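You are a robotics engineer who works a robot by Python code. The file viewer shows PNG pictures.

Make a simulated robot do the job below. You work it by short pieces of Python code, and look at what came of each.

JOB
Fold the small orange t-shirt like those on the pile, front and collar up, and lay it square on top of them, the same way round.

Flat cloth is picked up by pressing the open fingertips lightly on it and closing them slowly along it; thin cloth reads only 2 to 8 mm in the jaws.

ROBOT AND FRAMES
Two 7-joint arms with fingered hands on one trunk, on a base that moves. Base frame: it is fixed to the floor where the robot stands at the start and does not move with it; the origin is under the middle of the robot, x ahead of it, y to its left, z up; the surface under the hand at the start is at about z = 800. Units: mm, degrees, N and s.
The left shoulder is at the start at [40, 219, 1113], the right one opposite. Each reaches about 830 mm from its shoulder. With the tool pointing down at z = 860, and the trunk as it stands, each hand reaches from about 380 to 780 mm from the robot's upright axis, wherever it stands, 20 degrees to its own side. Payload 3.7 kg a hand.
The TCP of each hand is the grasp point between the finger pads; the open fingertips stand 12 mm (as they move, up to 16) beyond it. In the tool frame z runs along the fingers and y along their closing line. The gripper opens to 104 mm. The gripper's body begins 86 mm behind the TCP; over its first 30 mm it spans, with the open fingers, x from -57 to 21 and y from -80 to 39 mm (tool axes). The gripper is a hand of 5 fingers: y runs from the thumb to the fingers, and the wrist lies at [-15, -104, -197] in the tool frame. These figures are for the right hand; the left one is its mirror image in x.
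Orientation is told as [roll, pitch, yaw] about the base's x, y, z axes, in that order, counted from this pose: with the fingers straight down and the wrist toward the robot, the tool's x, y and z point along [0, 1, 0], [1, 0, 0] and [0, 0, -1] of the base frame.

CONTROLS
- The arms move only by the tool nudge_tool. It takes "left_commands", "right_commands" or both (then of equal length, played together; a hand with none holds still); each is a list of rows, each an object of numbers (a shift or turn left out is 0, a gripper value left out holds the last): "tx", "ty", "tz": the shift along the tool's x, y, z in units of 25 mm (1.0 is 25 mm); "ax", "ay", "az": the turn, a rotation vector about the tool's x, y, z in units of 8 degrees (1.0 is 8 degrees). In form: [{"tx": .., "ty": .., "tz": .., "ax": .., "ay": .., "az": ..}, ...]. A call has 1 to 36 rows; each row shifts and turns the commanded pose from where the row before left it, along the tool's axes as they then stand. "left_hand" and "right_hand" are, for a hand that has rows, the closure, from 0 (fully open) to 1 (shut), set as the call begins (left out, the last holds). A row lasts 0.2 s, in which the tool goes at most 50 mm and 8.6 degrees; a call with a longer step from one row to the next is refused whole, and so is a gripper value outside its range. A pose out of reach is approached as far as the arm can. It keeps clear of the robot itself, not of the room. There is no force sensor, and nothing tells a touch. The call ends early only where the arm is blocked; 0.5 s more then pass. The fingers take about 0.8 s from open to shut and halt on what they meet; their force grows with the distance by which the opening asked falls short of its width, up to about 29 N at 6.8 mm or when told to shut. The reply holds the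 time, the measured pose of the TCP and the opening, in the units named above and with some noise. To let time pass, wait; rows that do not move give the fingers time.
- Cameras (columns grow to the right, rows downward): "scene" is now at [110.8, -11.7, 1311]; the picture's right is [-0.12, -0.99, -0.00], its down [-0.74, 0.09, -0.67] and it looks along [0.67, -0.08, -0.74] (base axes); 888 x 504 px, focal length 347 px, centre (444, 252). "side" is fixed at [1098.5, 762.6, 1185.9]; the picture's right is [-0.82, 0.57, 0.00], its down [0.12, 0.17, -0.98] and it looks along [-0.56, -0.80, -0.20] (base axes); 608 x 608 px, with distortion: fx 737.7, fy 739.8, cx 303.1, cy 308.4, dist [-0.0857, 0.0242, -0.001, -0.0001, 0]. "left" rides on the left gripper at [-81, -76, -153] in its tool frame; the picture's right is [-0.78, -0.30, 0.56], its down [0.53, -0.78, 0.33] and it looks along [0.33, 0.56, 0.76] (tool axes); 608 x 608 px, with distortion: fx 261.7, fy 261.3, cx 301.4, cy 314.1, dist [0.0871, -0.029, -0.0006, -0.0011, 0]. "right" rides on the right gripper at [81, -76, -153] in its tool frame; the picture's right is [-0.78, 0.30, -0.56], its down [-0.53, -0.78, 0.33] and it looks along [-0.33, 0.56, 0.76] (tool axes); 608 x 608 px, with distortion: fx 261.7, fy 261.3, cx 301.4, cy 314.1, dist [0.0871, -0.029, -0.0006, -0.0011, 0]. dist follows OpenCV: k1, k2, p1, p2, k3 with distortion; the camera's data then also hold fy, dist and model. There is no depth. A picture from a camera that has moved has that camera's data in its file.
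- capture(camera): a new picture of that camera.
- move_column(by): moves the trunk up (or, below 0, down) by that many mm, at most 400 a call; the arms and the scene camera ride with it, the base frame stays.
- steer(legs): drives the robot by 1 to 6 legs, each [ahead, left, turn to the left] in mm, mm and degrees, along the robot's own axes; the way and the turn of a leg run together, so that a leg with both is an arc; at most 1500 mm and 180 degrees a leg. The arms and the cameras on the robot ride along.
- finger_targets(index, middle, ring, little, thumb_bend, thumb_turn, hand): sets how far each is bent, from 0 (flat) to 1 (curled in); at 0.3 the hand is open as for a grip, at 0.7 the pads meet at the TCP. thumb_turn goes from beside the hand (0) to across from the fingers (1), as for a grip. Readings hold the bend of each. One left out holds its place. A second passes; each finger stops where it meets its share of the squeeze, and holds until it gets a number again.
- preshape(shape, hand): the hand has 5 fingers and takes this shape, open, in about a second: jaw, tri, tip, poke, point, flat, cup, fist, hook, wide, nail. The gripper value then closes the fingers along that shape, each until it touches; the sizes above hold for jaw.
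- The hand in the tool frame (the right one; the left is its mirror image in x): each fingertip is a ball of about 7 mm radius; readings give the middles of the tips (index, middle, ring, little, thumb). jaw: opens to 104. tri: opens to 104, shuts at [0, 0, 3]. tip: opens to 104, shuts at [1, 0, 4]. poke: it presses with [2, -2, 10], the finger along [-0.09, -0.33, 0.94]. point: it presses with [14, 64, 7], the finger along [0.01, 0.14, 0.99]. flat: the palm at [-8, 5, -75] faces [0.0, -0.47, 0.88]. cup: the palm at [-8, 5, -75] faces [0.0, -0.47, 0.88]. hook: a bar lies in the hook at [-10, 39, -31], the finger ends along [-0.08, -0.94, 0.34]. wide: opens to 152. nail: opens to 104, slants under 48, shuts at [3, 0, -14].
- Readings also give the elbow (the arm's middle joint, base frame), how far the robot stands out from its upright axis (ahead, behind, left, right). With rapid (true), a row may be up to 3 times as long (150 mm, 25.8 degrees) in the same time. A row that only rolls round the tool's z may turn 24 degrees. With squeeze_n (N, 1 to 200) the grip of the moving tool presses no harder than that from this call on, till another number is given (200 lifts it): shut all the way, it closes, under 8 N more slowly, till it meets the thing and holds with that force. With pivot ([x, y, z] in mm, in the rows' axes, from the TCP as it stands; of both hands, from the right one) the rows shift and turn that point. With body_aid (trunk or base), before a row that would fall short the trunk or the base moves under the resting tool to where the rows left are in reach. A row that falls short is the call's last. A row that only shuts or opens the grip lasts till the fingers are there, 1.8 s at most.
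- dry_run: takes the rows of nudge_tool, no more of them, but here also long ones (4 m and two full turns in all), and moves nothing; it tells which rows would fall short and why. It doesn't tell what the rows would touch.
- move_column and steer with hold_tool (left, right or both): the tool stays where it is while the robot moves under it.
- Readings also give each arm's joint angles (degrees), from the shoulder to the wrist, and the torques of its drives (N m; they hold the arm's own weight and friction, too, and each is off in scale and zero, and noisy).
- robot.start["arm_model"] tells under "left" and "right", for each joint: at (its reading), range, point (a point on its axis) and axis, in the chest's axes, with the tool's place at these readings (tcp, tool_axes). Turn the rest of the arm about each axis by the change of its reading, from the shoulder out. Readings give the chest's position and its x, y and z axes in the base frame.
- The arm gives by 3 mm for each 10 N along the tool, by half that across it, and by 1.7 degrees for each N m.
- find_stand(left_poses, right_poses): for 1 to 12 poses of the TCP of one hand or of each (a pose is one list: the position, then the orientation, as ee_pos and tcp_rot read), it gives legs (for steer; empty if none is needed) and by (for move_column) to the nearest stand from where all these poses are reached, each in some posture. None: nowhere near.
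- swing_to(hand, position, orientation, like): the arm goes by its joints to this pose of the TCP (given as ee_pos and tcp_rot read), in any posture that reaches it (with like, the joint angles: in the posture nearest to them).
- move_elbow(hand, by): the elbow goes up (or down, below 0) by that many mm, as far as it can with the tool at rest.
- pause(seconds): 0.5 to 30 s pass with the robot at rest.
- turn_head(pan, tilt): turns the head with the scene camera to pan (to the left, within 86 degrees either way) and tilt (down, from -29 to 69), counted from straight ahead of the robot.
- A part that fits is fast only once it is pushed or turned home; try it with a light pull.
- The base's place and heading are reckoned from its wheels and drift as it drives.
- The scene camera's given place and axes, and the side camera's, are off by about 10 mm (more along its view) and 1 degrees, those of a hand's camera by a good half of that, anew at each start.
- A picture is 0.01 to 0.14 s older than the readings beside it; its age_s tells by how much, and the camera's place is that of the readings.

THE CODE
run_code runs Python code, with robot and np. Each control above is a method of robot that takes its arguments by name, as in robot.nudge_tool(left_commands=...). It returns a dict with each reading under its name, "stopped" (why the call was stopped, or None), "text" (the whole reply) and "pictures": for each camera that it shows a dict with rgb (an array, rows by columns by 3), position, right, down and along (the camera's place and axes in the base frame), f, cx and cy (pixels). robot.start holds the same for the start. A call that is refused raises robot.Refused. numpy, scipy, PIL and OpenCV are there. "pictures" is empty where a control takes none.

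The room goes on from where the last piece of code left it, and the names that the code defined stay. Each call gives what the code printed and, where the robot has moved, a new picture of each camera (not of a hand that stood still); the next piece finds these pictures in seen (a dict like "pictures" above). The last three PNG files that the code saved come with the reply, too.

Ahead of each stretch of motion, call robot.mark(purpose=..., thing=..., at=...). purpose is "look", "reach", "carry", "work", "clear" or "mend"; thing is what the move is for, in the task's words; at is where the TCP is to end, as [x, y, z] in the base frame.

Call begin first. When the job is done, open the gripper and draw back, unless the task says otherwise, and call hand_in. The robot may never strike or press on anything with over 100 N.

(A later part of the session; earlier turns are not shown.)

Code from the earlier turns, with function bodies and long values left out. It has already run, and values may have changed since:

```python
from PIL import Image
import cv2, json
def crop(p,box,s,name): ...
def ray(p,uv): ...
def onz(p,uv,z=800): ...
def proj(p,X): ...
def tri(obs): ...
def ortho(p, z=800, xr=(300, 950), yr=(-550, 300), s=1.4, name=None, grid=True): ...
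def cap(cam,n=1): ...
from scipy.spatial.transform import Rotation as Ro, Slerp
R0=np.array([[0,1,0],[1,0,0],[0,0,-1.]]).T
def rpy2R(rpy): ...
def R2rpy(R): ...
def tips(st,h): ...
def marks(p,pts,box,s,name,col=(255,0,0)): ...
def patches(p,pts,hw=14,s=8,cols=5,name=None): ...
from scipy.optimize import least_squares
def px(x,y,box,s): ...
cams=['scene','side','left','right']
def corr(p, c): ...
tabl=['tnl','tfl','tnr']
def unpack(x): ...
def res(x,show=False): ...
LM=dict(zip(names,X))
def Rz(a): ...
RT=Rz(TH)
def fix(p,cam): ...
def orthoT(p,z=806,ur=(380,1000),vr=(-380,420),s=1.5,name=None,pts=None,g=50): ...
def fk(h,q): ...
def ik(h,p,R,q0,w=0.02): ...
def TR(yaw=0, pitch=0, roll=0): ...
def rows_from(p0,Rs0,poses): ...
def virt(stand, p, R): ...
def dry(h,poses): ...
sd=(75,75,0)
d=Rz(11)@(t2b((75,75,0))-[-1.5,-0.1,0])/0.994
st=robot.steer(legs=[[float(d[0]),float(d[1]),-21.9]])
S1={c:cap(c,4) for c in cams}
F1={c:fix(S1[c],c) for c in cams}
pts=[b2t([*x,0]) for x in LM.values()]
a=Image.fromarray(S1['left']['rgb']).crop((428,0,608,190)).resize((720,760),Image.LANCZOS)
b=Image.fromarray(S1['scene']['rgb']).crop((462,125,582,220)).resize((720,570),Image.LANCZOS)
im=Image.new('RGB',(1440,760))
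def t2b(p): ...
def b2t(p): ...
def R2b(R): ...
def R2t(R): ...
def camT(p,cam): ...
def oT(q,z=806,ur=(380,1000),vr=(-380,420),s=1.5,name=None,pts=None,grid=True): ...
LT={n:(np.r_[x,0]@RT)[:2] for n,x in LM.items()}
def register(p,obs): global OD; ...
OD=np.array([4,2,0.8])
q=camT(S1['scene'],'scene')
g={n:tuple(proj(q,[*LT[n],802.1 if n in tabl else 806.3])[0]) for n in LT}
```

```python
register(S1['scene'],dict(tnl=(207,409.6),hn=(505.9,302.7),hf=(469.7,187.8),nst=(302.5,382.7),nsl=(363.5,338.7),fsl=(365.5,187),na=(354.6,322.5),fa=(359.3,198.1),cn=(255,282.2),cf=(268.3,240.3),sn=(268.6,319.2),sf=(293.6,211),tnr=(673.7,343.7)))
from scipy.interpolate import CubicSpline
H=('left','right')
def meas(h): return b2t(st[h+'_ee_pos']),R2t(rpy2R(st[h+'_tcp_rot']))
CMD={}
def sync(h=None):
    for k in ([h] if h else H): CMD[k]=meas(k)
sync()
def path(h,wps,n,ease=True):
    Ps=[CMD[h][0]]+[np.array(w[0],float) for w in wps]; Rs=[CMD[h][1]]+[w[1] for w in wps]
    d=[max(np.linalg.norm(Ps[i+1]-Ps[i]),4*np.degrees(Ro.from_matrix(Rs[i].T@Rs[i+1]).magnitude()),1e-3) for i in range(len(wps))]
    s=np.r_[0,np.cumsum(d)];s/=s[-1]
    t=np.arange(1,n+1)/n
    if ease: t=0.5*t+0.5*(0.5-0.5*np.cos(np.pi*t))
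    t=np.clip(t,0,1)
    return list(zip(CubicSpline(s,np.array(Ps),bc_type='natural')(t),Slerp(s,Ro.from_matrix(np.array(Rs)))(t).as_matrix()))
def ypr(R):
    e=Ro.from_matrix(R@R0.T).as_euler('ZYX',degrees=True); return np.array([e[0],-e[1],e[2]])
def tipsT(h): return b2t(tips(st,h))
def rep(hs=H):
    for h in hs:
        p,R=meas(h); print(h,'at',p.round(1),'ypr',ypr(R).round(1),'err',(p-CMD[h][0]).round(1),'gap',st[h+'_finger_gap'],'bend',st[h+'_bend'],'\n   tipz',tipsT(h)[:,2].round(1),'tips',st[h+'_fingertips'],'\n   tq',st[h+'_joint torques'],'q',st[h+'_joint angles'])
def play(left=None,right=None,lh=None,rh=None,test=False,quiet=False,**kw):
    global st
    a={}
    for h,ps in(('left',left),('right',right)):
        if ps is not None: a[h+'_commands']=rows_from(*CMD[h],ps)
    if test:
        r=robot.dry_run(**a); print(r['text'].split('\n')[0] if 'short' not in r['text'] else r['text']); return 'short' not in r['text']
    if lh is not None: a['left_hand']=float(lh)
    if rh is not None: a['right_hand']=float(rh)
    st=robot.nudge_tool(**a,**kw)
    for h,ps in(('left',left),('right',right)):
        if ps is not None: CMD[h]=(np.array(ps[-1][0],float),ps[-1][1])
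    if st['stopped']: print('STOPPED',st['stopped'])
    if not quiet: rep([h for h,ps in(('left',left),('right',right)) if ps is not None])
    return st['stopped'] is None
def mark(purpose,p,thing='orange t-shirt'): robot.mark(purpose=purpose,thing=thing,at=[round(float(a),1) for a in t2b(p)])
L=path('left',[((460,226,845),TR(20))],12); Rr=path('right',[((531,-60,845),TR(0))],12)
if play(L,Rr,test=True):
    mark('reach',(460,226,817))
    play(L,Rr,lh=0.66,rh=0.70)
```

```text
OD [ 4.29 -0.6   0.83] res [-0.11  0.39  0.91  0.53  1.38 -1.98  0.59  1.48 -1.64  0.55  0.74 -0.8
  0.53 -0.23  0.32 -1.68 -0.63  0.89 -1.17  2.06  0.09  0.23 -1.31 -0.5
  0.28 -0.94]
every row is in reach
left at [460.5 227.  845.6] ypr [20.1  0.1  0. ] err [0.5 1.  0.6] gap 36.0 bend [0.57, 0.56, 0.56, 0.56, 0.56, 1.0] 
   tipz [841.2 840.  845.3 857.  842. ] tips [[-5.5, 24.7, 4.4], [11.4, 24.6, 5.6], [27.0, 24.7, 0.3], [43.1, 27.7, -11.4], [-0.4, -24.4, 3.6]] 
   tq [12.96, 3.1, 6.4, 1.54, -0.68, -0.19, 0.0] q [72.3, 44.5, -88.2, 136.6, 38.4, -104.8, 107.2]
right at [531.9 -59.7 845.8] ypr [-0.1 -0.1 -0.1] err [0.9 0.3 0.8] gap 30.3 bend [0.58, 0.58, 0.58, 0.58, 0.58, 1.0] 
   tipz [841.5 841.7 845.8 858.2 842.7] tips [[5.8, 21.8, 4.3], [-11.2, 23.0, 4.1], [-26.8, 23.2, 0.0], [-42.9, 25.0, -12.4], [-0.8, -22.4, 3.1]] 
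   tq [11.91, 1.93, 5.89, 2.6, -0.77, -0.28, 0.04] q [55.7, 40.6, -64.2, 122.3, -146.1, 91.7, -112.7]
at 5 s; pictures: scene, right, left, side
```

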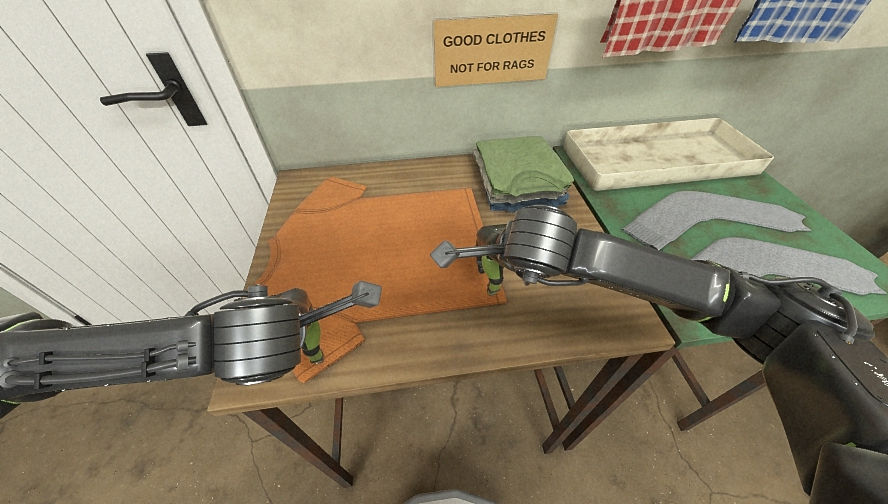

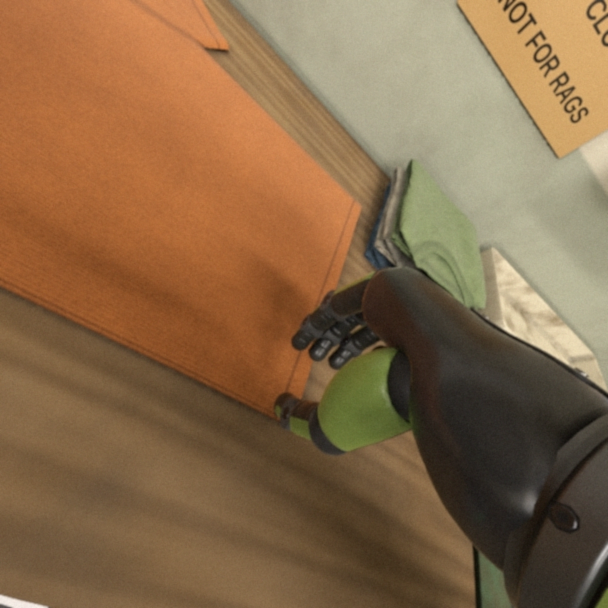

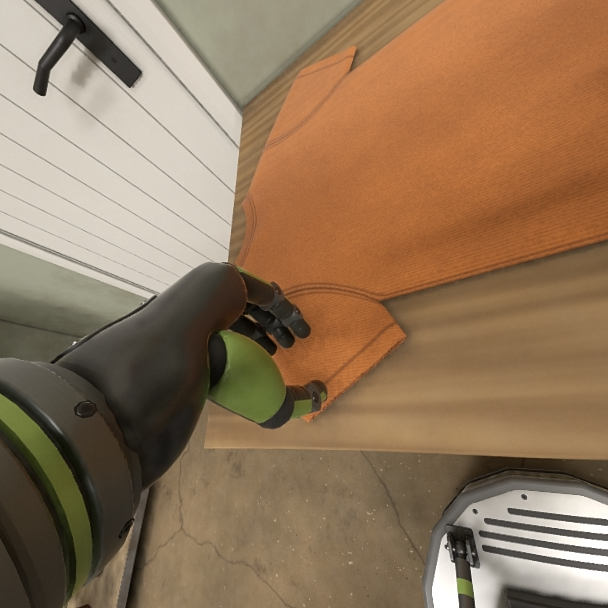

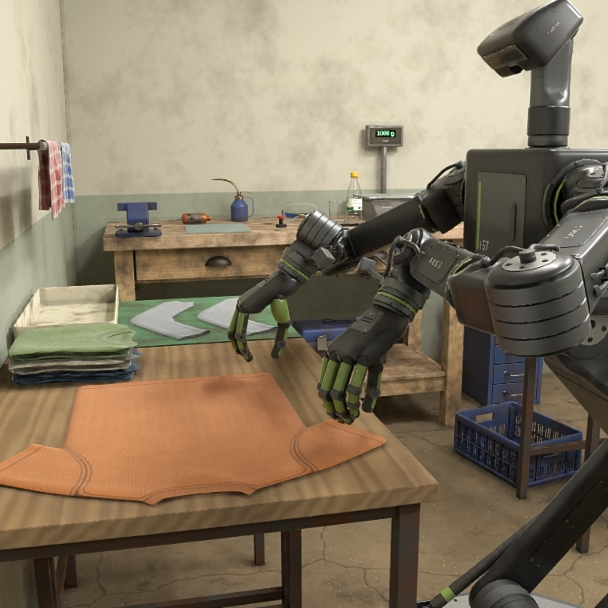

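```python
def look(n=3,which=cams):
    global Q
    Q={c:camT(cap(c,n),c) for c in which}; return Q
look()
a=oT(Q['left'],ur=(380,600),vr=(120,340),s=3,pts=tipsT('left'))
b=oT(Q['right'],ur=(440,660),vr=(-160,60),s=3,pts=tipsT('right'))
Image.fromarray(np.hstack([a,b])).save('a.png')
TT=np.vstack([tipsT('left'),tipsT('right')])
marks(Q['side'],TT,(210,310,410,450),6,'b.png')
a=marks(Q['scene'],TT,(280,310,370,390),7,None);b=marks(Q['scene'],TT,(450,240,540,320),7,None)
Image.fromarray(np.hstack([a,b])).save('c.png')
print(TT)
```

```text
[[ 485.64  230.32  841.24]
 [ 479.75  246.16  840.04]
 [ 474.48  260.84  845.34]
 [ 471.75  276.99  857.05]
 [ 437.77  218.26  841.96]
 [ 553.7   -53.93  841.45]
 [ 554.86  -70.93  841.68]
 [ 555.03  -86.53  845.81]
 [ 556.82 -102.61  858.23]
 [ 509.49  -60.43  842.74]]
at 5 s; pictures: a.png, b.png, c.png
```

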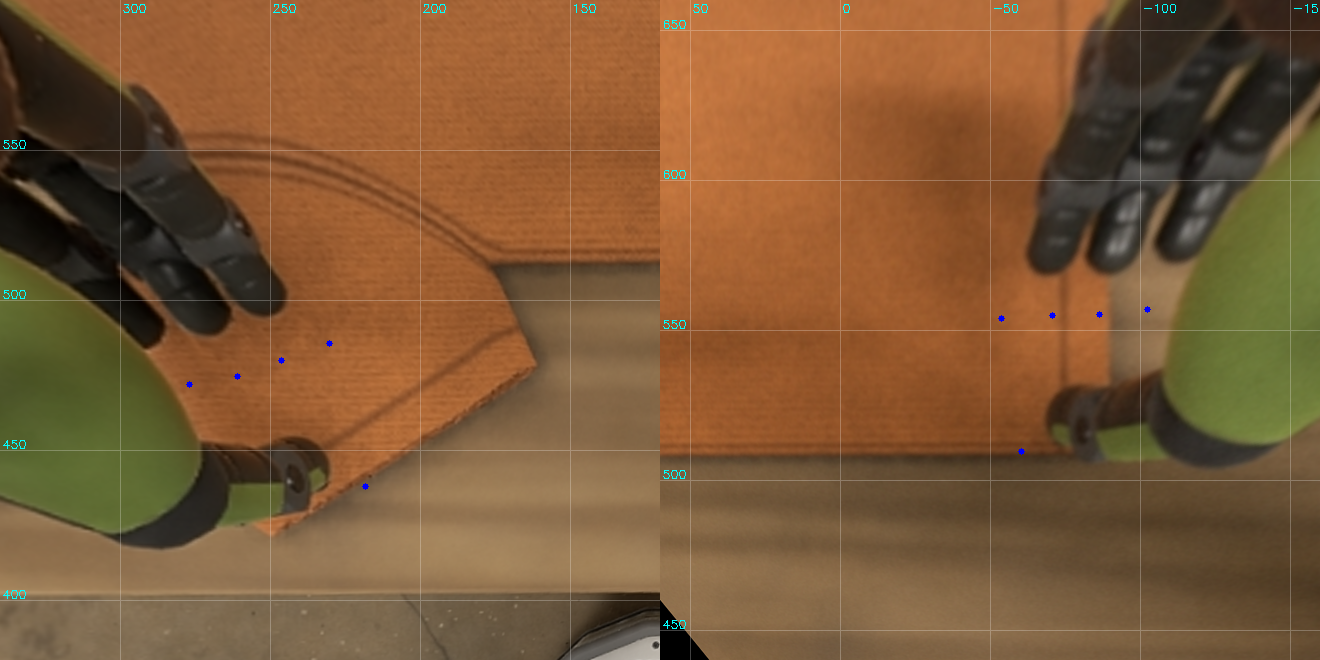

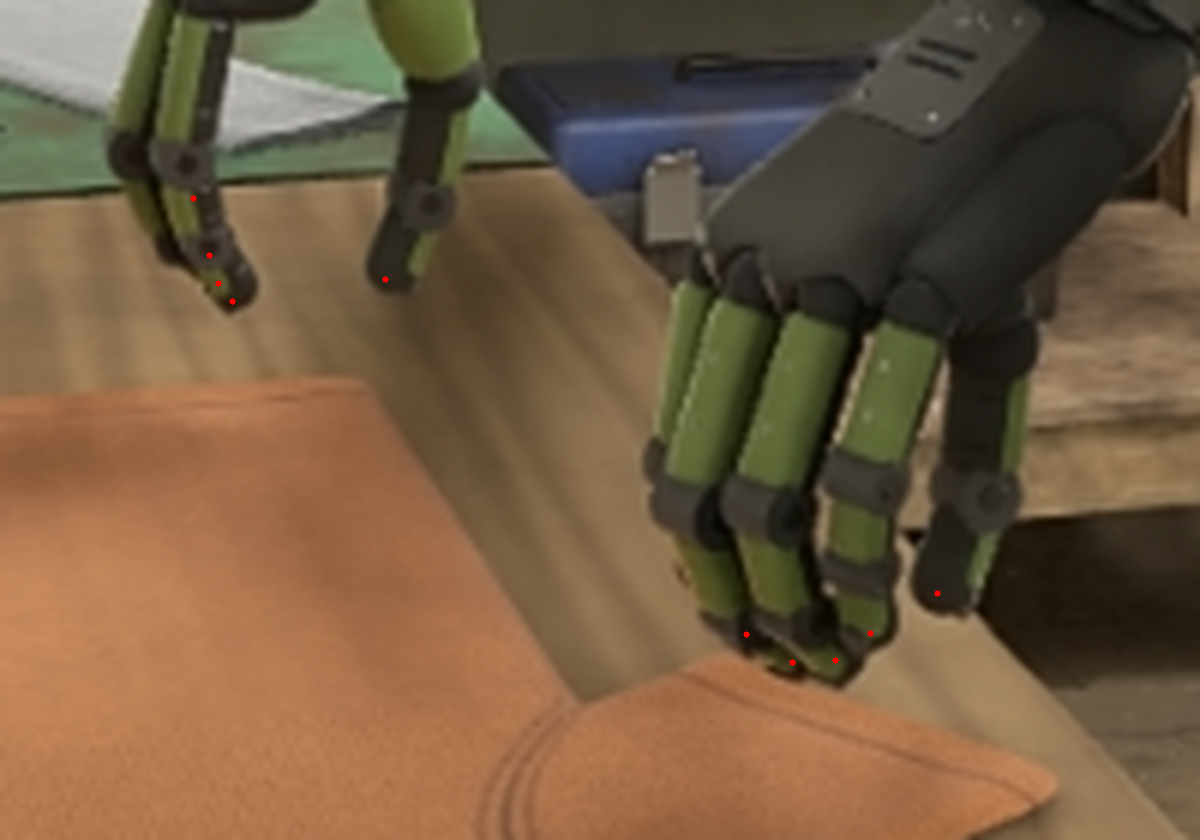

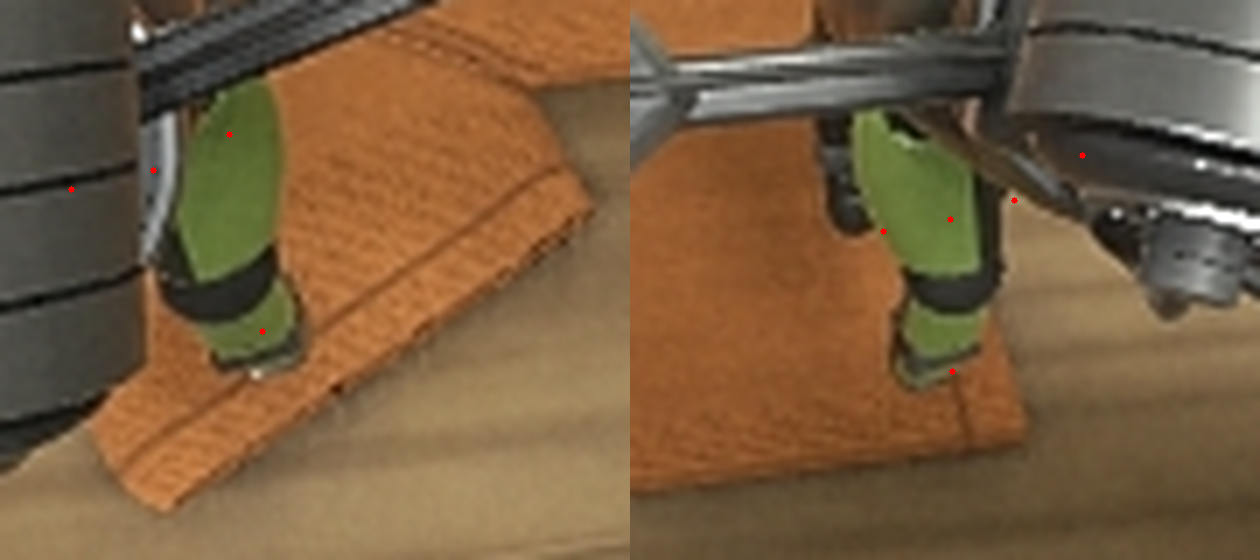

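```python
L=path('left',[((463,228,817),TR(20))],5); Rr=path('right',[((532,-63,816),TR(0))],5)
play(L,Rr)
def zoomhands(name='a.png',s=5):
    a=marks(Q['left'],tipsT('left'),(240,280,380,440),s,None);b=marks(Q['right'],tipsT('right'),(230,280,370,440),s,None)
    Image.fromarray(np.hstack([a,b])).save(name)
look(); zoomhands()
marks(Q['side'],np.vstack([tipsT('left'),tipsT('right')]),(210,330,410,460),6,'b.png');
```

```text
left at [463.2 228.5 817.4] ypr [20.1  0.1  0. ] err [0.2 0.5 0.4] gap 36.0 bend [0.57, 0.56, 0.56, 0.56, 0.56, 1.0] 
   tipz [813.  811.8 817.1 828.8 813.8] tips [[-5.5, 24.7, 4.4], [11.4, 24.6, 5.6], [27.0, 24.7, 0.3], [43.1, 27.7, -11.4], [-0.4, -24.4, 3.6]] 
   tq [12.32, 2.29, 6.38, 1.76, -0.72, -0.22, 0.03] q [69.0, 44.6, -90.8, 134.3, 33.2, -101.8, 107.1]
right at [532.5 -62.8 817.1] ypr [-0.1 -0.1 -0.1] err [0.5 0.2 1.1] gap 30.3 bend [0.58, 0.58, 0.58, 0.58, 0.58, 1.0] 
   tipz [812.8 813.  817.1 829.5 814. ] tips [[5.8, 21.8, 4.3], [-11.2, 23.0, 4.1], [-26.8, 23.2, 0.0], [-42.9, 25.0, -12.4], [-0.8, -22.4, 3.1]] 
   tq [11.3, 3.32, 5.75, 2.86, -1.0, -0.38, -0.02] q [52.8, 41.3, -66.3, 120.7, -149.5, 87.6, -112.3]
at 7 s; pictures: scene, right, left, side, a.png, b.png
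```

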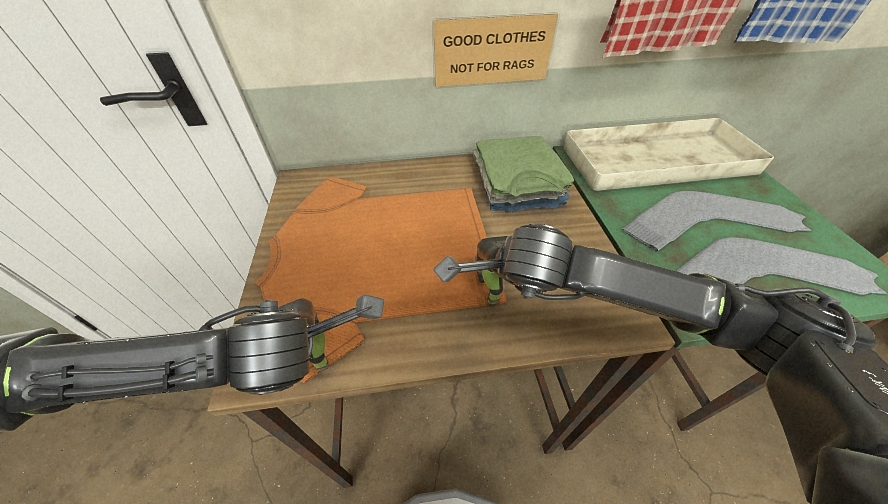

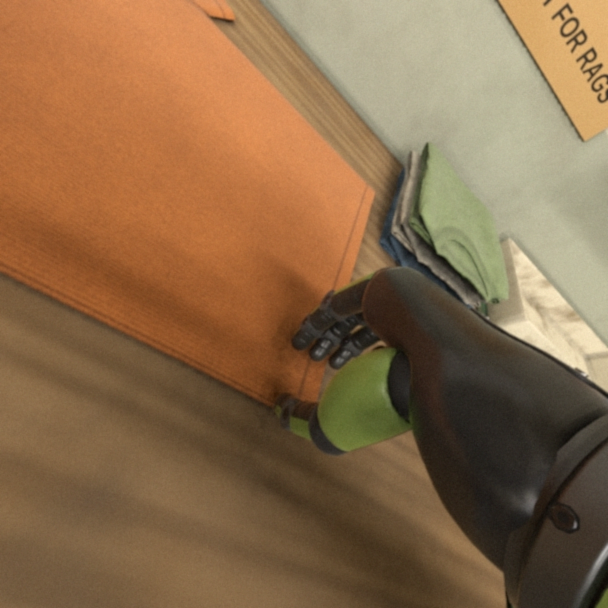

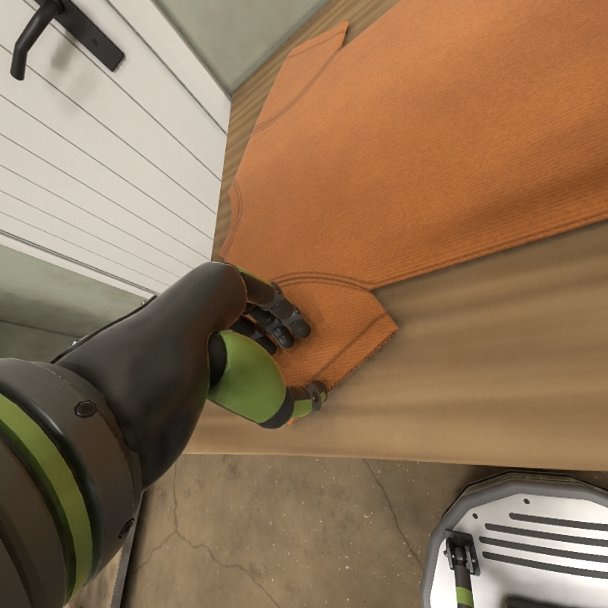

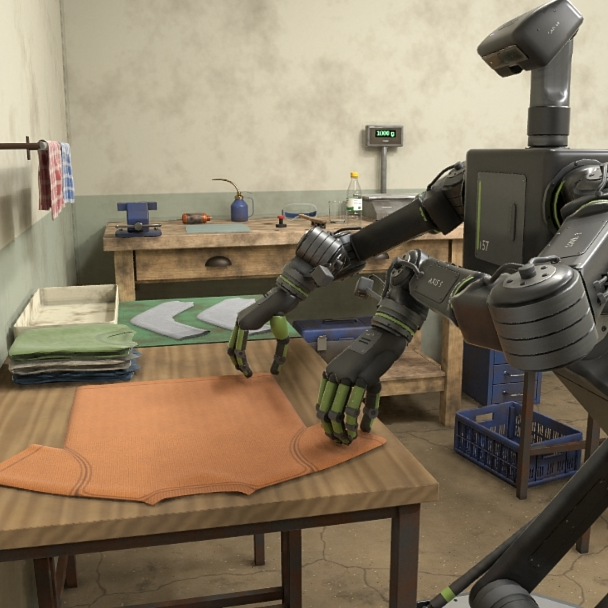

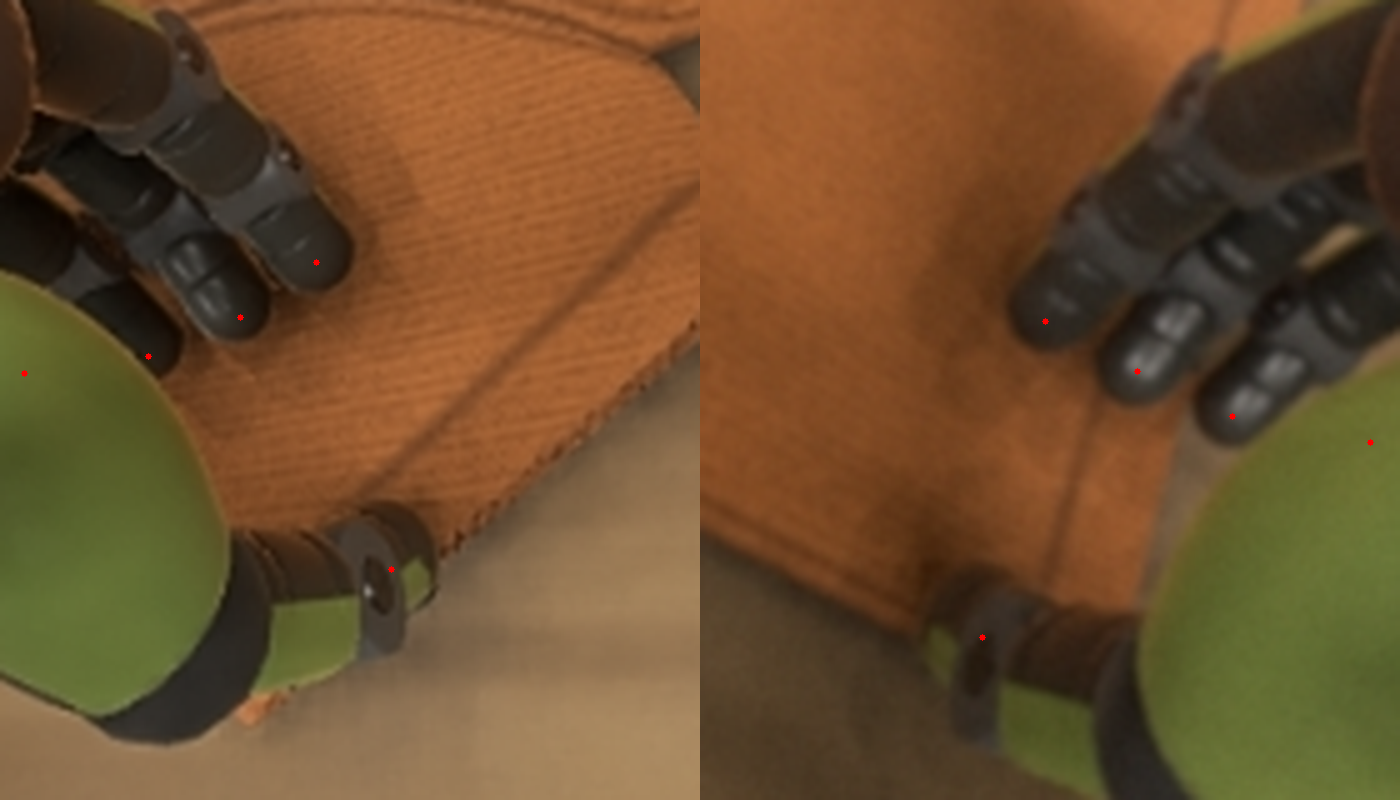

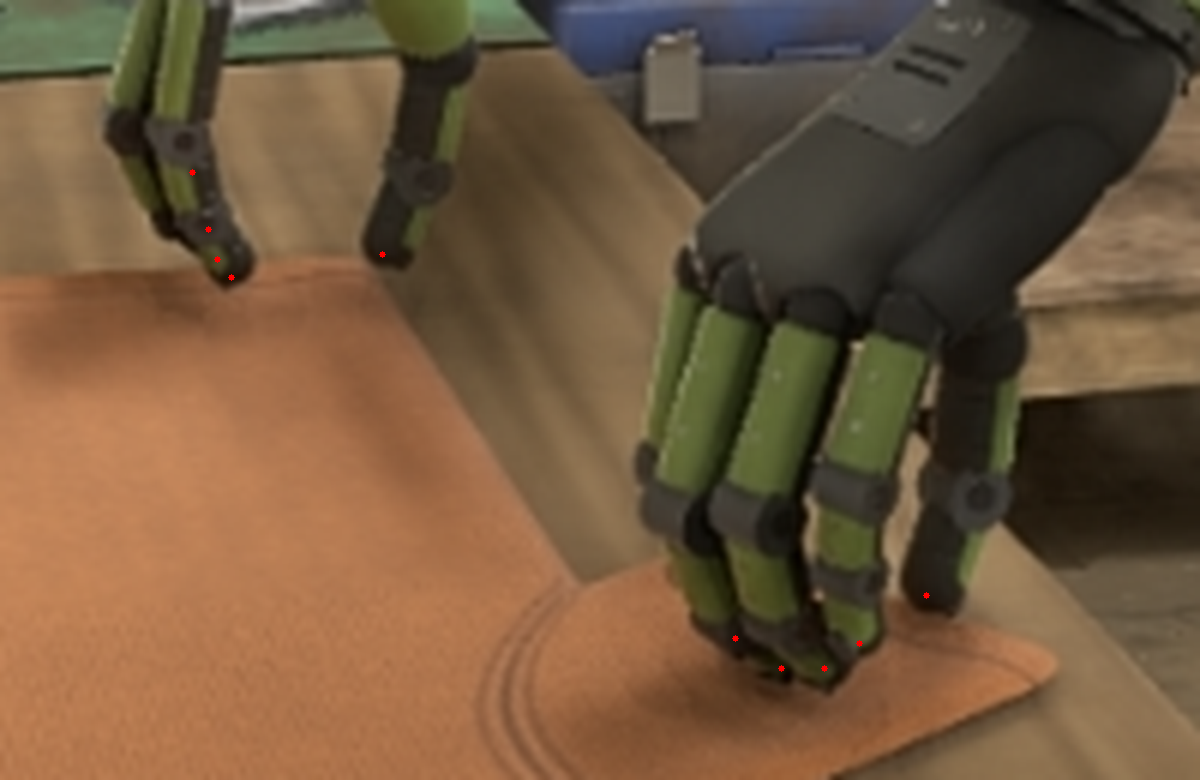

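```python
L=path('left',[((464,228.5,812.5),TR(20))],2); Rr=path('right',[((534,-62,809.5),TR(0))],2)
play(L,Rr)
look(); zoomhands()
marks(Q['side'],np.vstack([tipsT('left'),tipsT('right')]),(210,330,410,460),6,'b.png');
```

```text
left at [464.6 229.1 814.4] ypr [20.   0.2 -0. ] err [0.6 0.6 1.9] gap 36.0 bend [0.57, 0.57, 0.56, 0.56, 0.56, 1.0] 
   tipz [810.1 811.5 814.2 825.9 810.7] tips [[-5.5, 24.7, 4.4], [11.2, 23.6, 3.0], [27.0, 24.7, 0.3], [43.1, 27.7, -11.4], [-0.4, -24.4, 3.6]] 
   tq [11.58, 3.66, 5.59, 1.14, -0.36, -0.22, -0.05] q [68.6, 44.8, -91.0, 133.9, 32.5, -101.2, 106.9]
right at [533.8 -61.3 810.3] ypr [-0.1 -0.1 -0.1] err [-0.2  0.7  0.8] gap 30.3 bend [0.58, 0.58, 0.58, 0.58, 0.58, 1.0] 
   tipz [806.  806.2 810.3 822.7 807.2] tips [[5.8, 21.8, 4.3], [-11.2, 23.0, 4.1], [-26.8, 23.2, 0.0], [-42.9, 25.0, -12.4], [-0.8, -22.4, 3.1]] 
   tq [11.42, 2.58, 5.66, 2.37, -0.9, -0.41, 0.02] q [52.3, 41.0, -66.8, 119.8, -150.4, 86.8, -112.2]
at 8 s; pictures: scene, right, left, side, a.png, b.png
```

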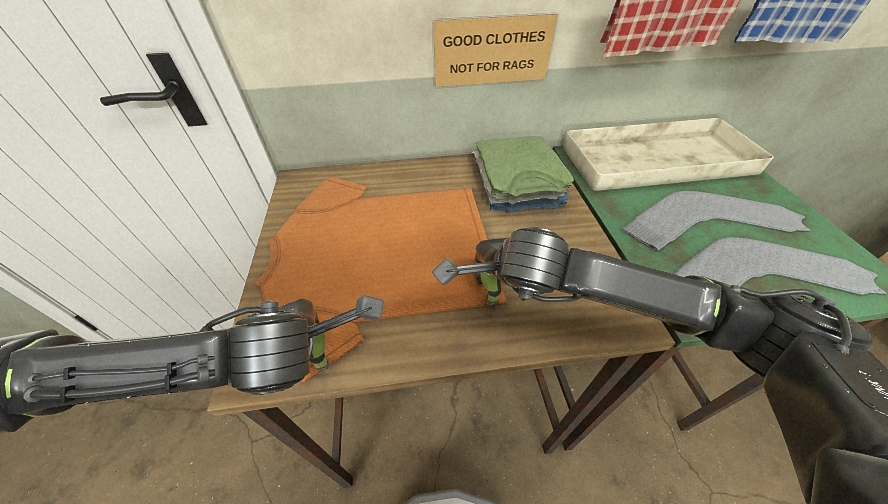

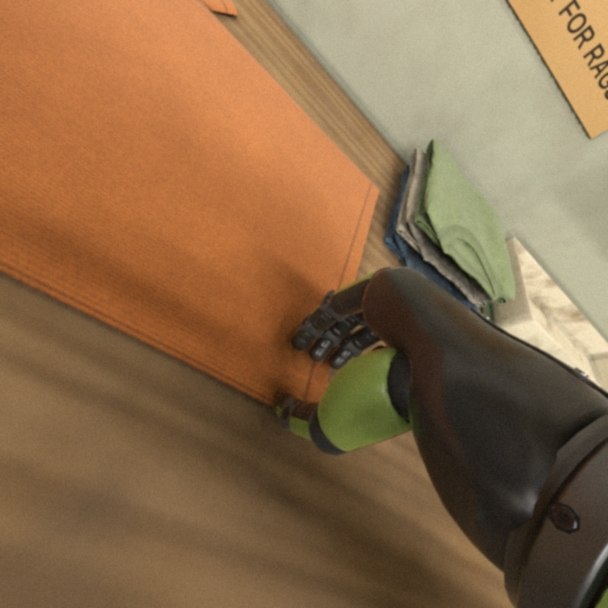

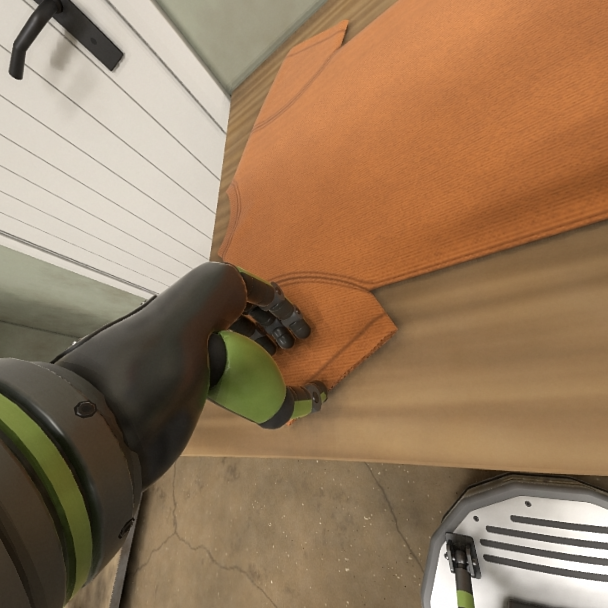

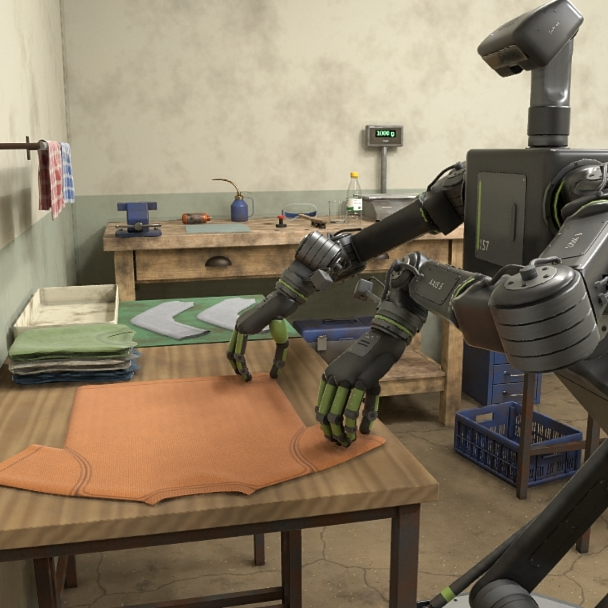

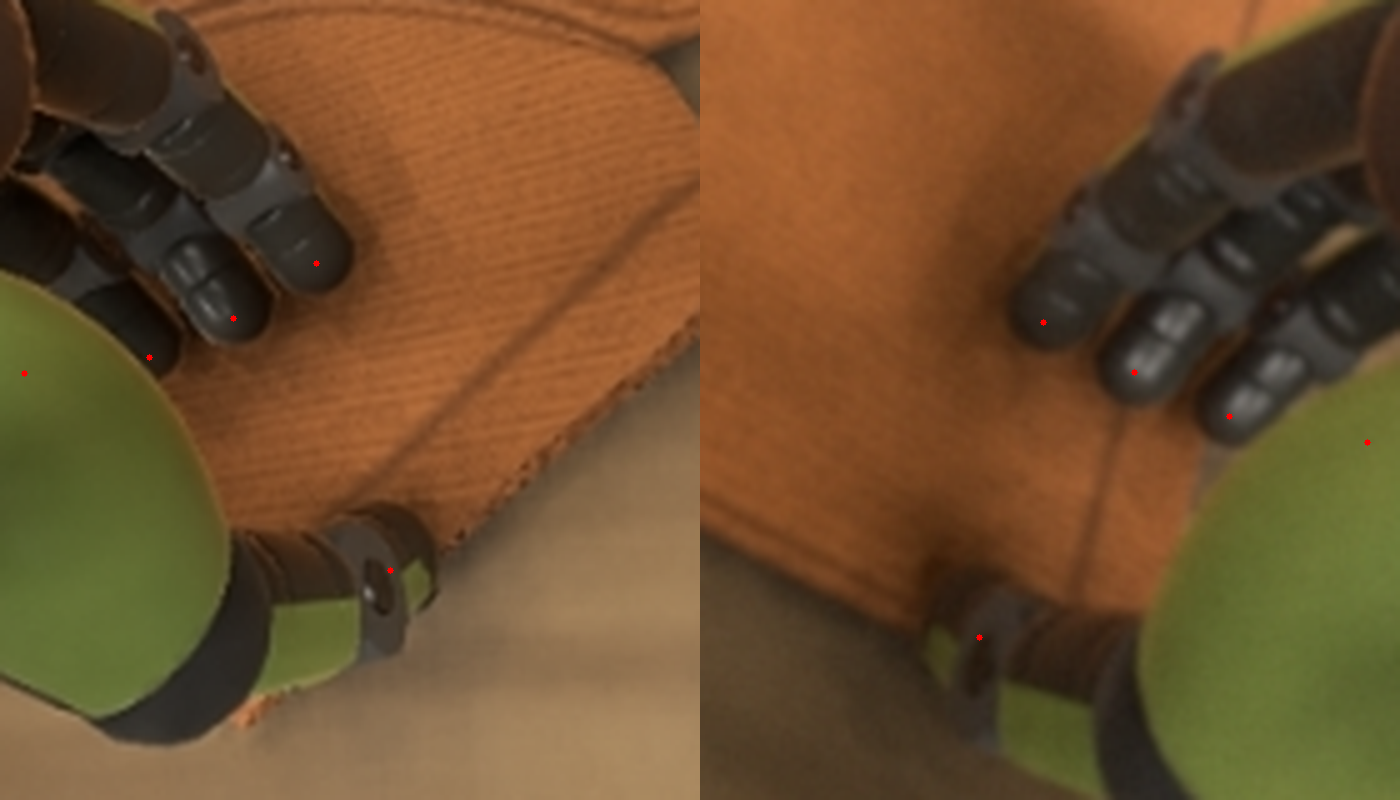

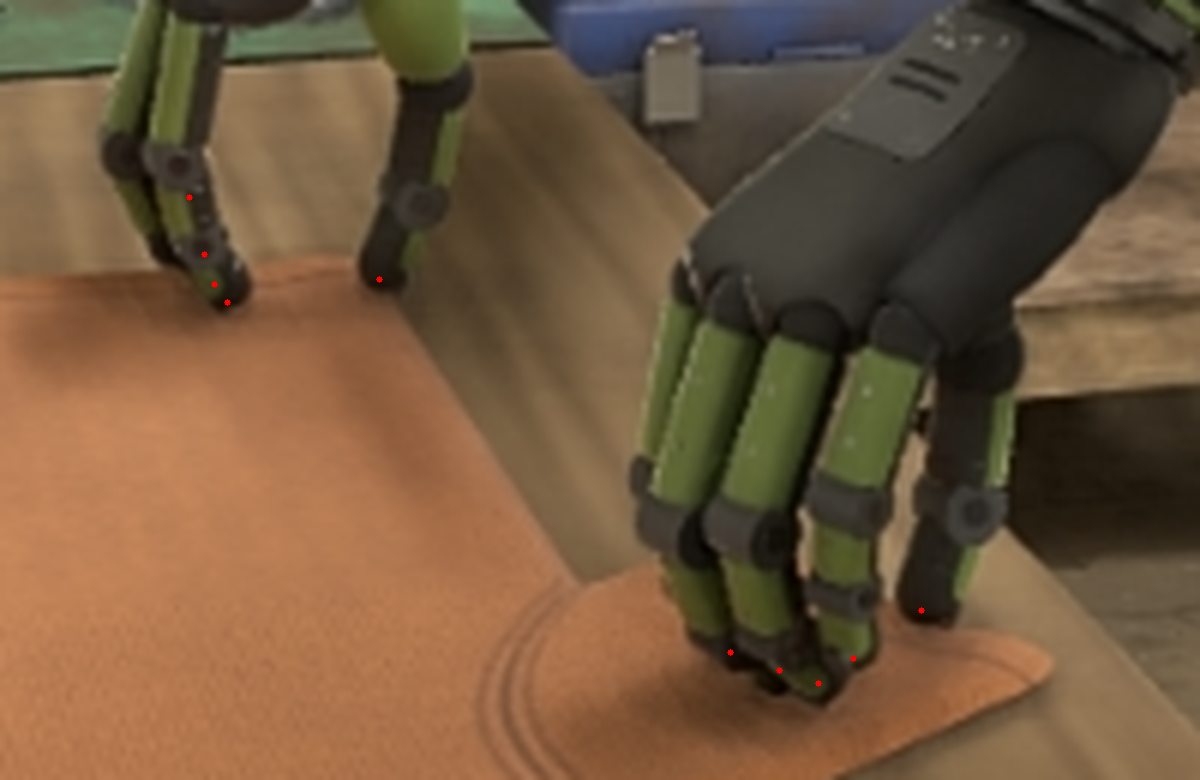

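```python
L=path('left',[((464,228.5,811.5),TR(20))],1); Rr=path('right',[((534,-62,806),TR(0))],1)
play(L,Rr)
```

```text
left at [464.9 229.  814.7] ypr [20.1  0.3 -0. ] err [0.9 0.5 3.2] gap 33.3 bend [0.56, 0.57, 0.56, 0.56, 0.58, 1.0] 
   tipz [810.6 810.2 814.5 826.2 811.9] tips [[-5.8, 24.5, 4.2], [11.1, 25.0, 4.6], [27.0, 24.7, 0.3], [43.1, 27.7, -11.4], [-0.3, -26.3, 2.7]] 
   tq [10.69, 2.91, 4.75, 0.72, -0.02, -0.06, -0.08] q [68.6, 44.8, -91.0, 133.8, 32.5, -101.2, 106.9]
right at [534.8 -61.6 808.2] ypr [-0.1  0.1 -0.1] err [0.8 0.4 2.2] gap 30.6 bend [0.58, 0.58, 0.58, 0.58, 0.58, 1.0] 
   tipz [803.9 804.5 808.3 820.7 805.1] tips [[5.8, 21.8, 4.3], [-10.6, 22.2, 3.8], [-26.8, 23.2, 0.0], [-42.9, 25.0, -12.4], [-0.8, -22.4, 3.1]] 
   tq [10.25, 3.09, 4.63, 2.51, -0.5, -0.24, 0.02] q [52.1, 40.9, -67.0, 119.5, -150.8, 86.3, -112.2]
at 8 s; pictures: scene, side
```

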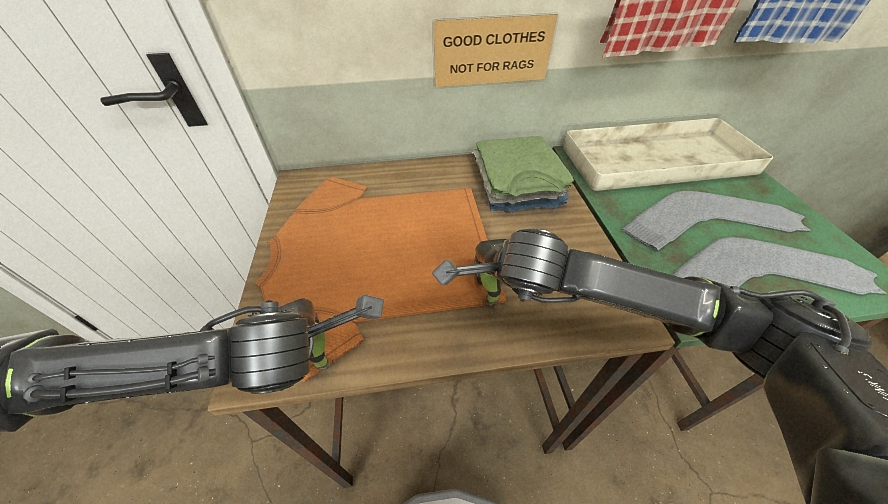

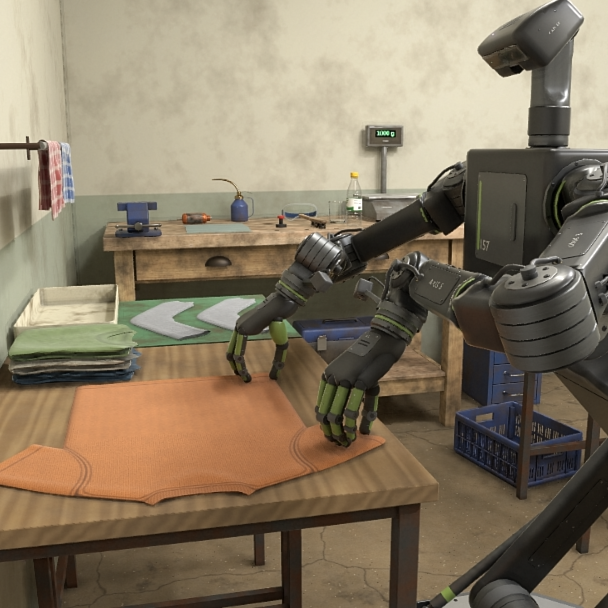

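```python
def shifted(h,dy=0,dz=0,n=1):
    p,R=CMD[h]; return [(p+(R[:,1]*dy+np.array([0,0,dz]))*(i+1)/n,R) for i in range(n)]
mark('reach',(480,235,812))
for cl,cr in((0.74,0.77),(0.82,0.84)):
    play(shifted('left',4),shifted('right',3.5),lh=cl,rh=cr)
look(); zoomhands()
marks(Q['side'],np.vstack([tipsT('left'),tipsT('right')]),(210,330,410,460),6,'b.png');
```

```text
left at [468.9 230.7 812.6] ypr [20.1  0.2  0. ] err [1.1 0.8 1.1] gap 21.4 bend [0.67, 0.67, 0.63, 0.63, 0.82, 1.0] 
   tipz [810.9 811.5 812.7 824.9 816. ] tips [[-5.9, 14.2, 1.7], [10.6, 13.6, 1.1], [26.6, 17.0, 0.0], [42.6, 19.9, -12.2], [-1.9, -0.9, -3.4]] 
   tq [11.17, 3.52, 5.45, 1.93, -0.44, -0.33, 0.02] q [68.6, 45.0, -91.0, 133.2, 32.4, -100.5, 106.4]
right at [537.8 -61.4 807.2] ypr [-0.1 -0.1 -0.1] err [0.3 0.6 1.2] gap 19.4 bend [0.69, 0.67, 0.64, 0.64, 0.8, 1.0] 
   tipz [805.1 805.2 807.7 819.6 810.3] tips [[5.6, 11.9, 2.1], [-10.5, 13.0, 2.0], [-26.9, 14.2, -0.5], [-42.7, 15.7, -12.4], [0.8, -1.0, -3.1]] 
   tq [11.21, 2.71, 5.57, 2.84, -0.83, -0.18, 0.02] q [52.3, 40.8, -67.0, 118.9, -150.6, 86.0, -112.5]
left at [472.3 231.7 813.7] ypr [20.1  0.2 -0.1] err [0.7 0.4 2.2] gap 19.4 bend [0.66, 0.65, 0.63, 0.63, 0.63, 1.0] 
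   tipz [810.7 809.9 813.6 825.9 812.4] tips [[-6.3, 14.3, 3.1], [11.1, 15.2, 3.8], [27.9, 15.8, 0.1], [42.6, 19.9, -12.2], [0.2, -14.9, 1.2]] 
   tq [11.17, 3.46, 5.13, 1.02, -0.07, -0.04, -0.06] q [68.8, 45.2, -90.7, 132.5, 32.7, -99.9, 105.8]
right at [541.8 -61.2 808.8] ypr [-0.1 -0.   0. ] err [0.8 0.8 2.8] gap 13.3 bend [0.65, 0.64, 0.64, 0.64, 0.65, 1.0] 
   tipz [805.  805.5 808.4 820.8 805.7] tips [[5.6, 14.4, 3.8], [-10.9, 14.5, 3.3], [-27.1, 15.7, 0.4], [-43.2, 18.0, -12.0], [0.2, -13.7, 3.1]] 
   tq [9.96, 2.71, 4.27, 2.05, -0.33, -0.05, -0.08] q [52.7, 40.5, -66.9, 118.0, -150.2, 85.6, -112.9]
at 12 s; pictures: scene, right, left, side, a.png, b.png
```

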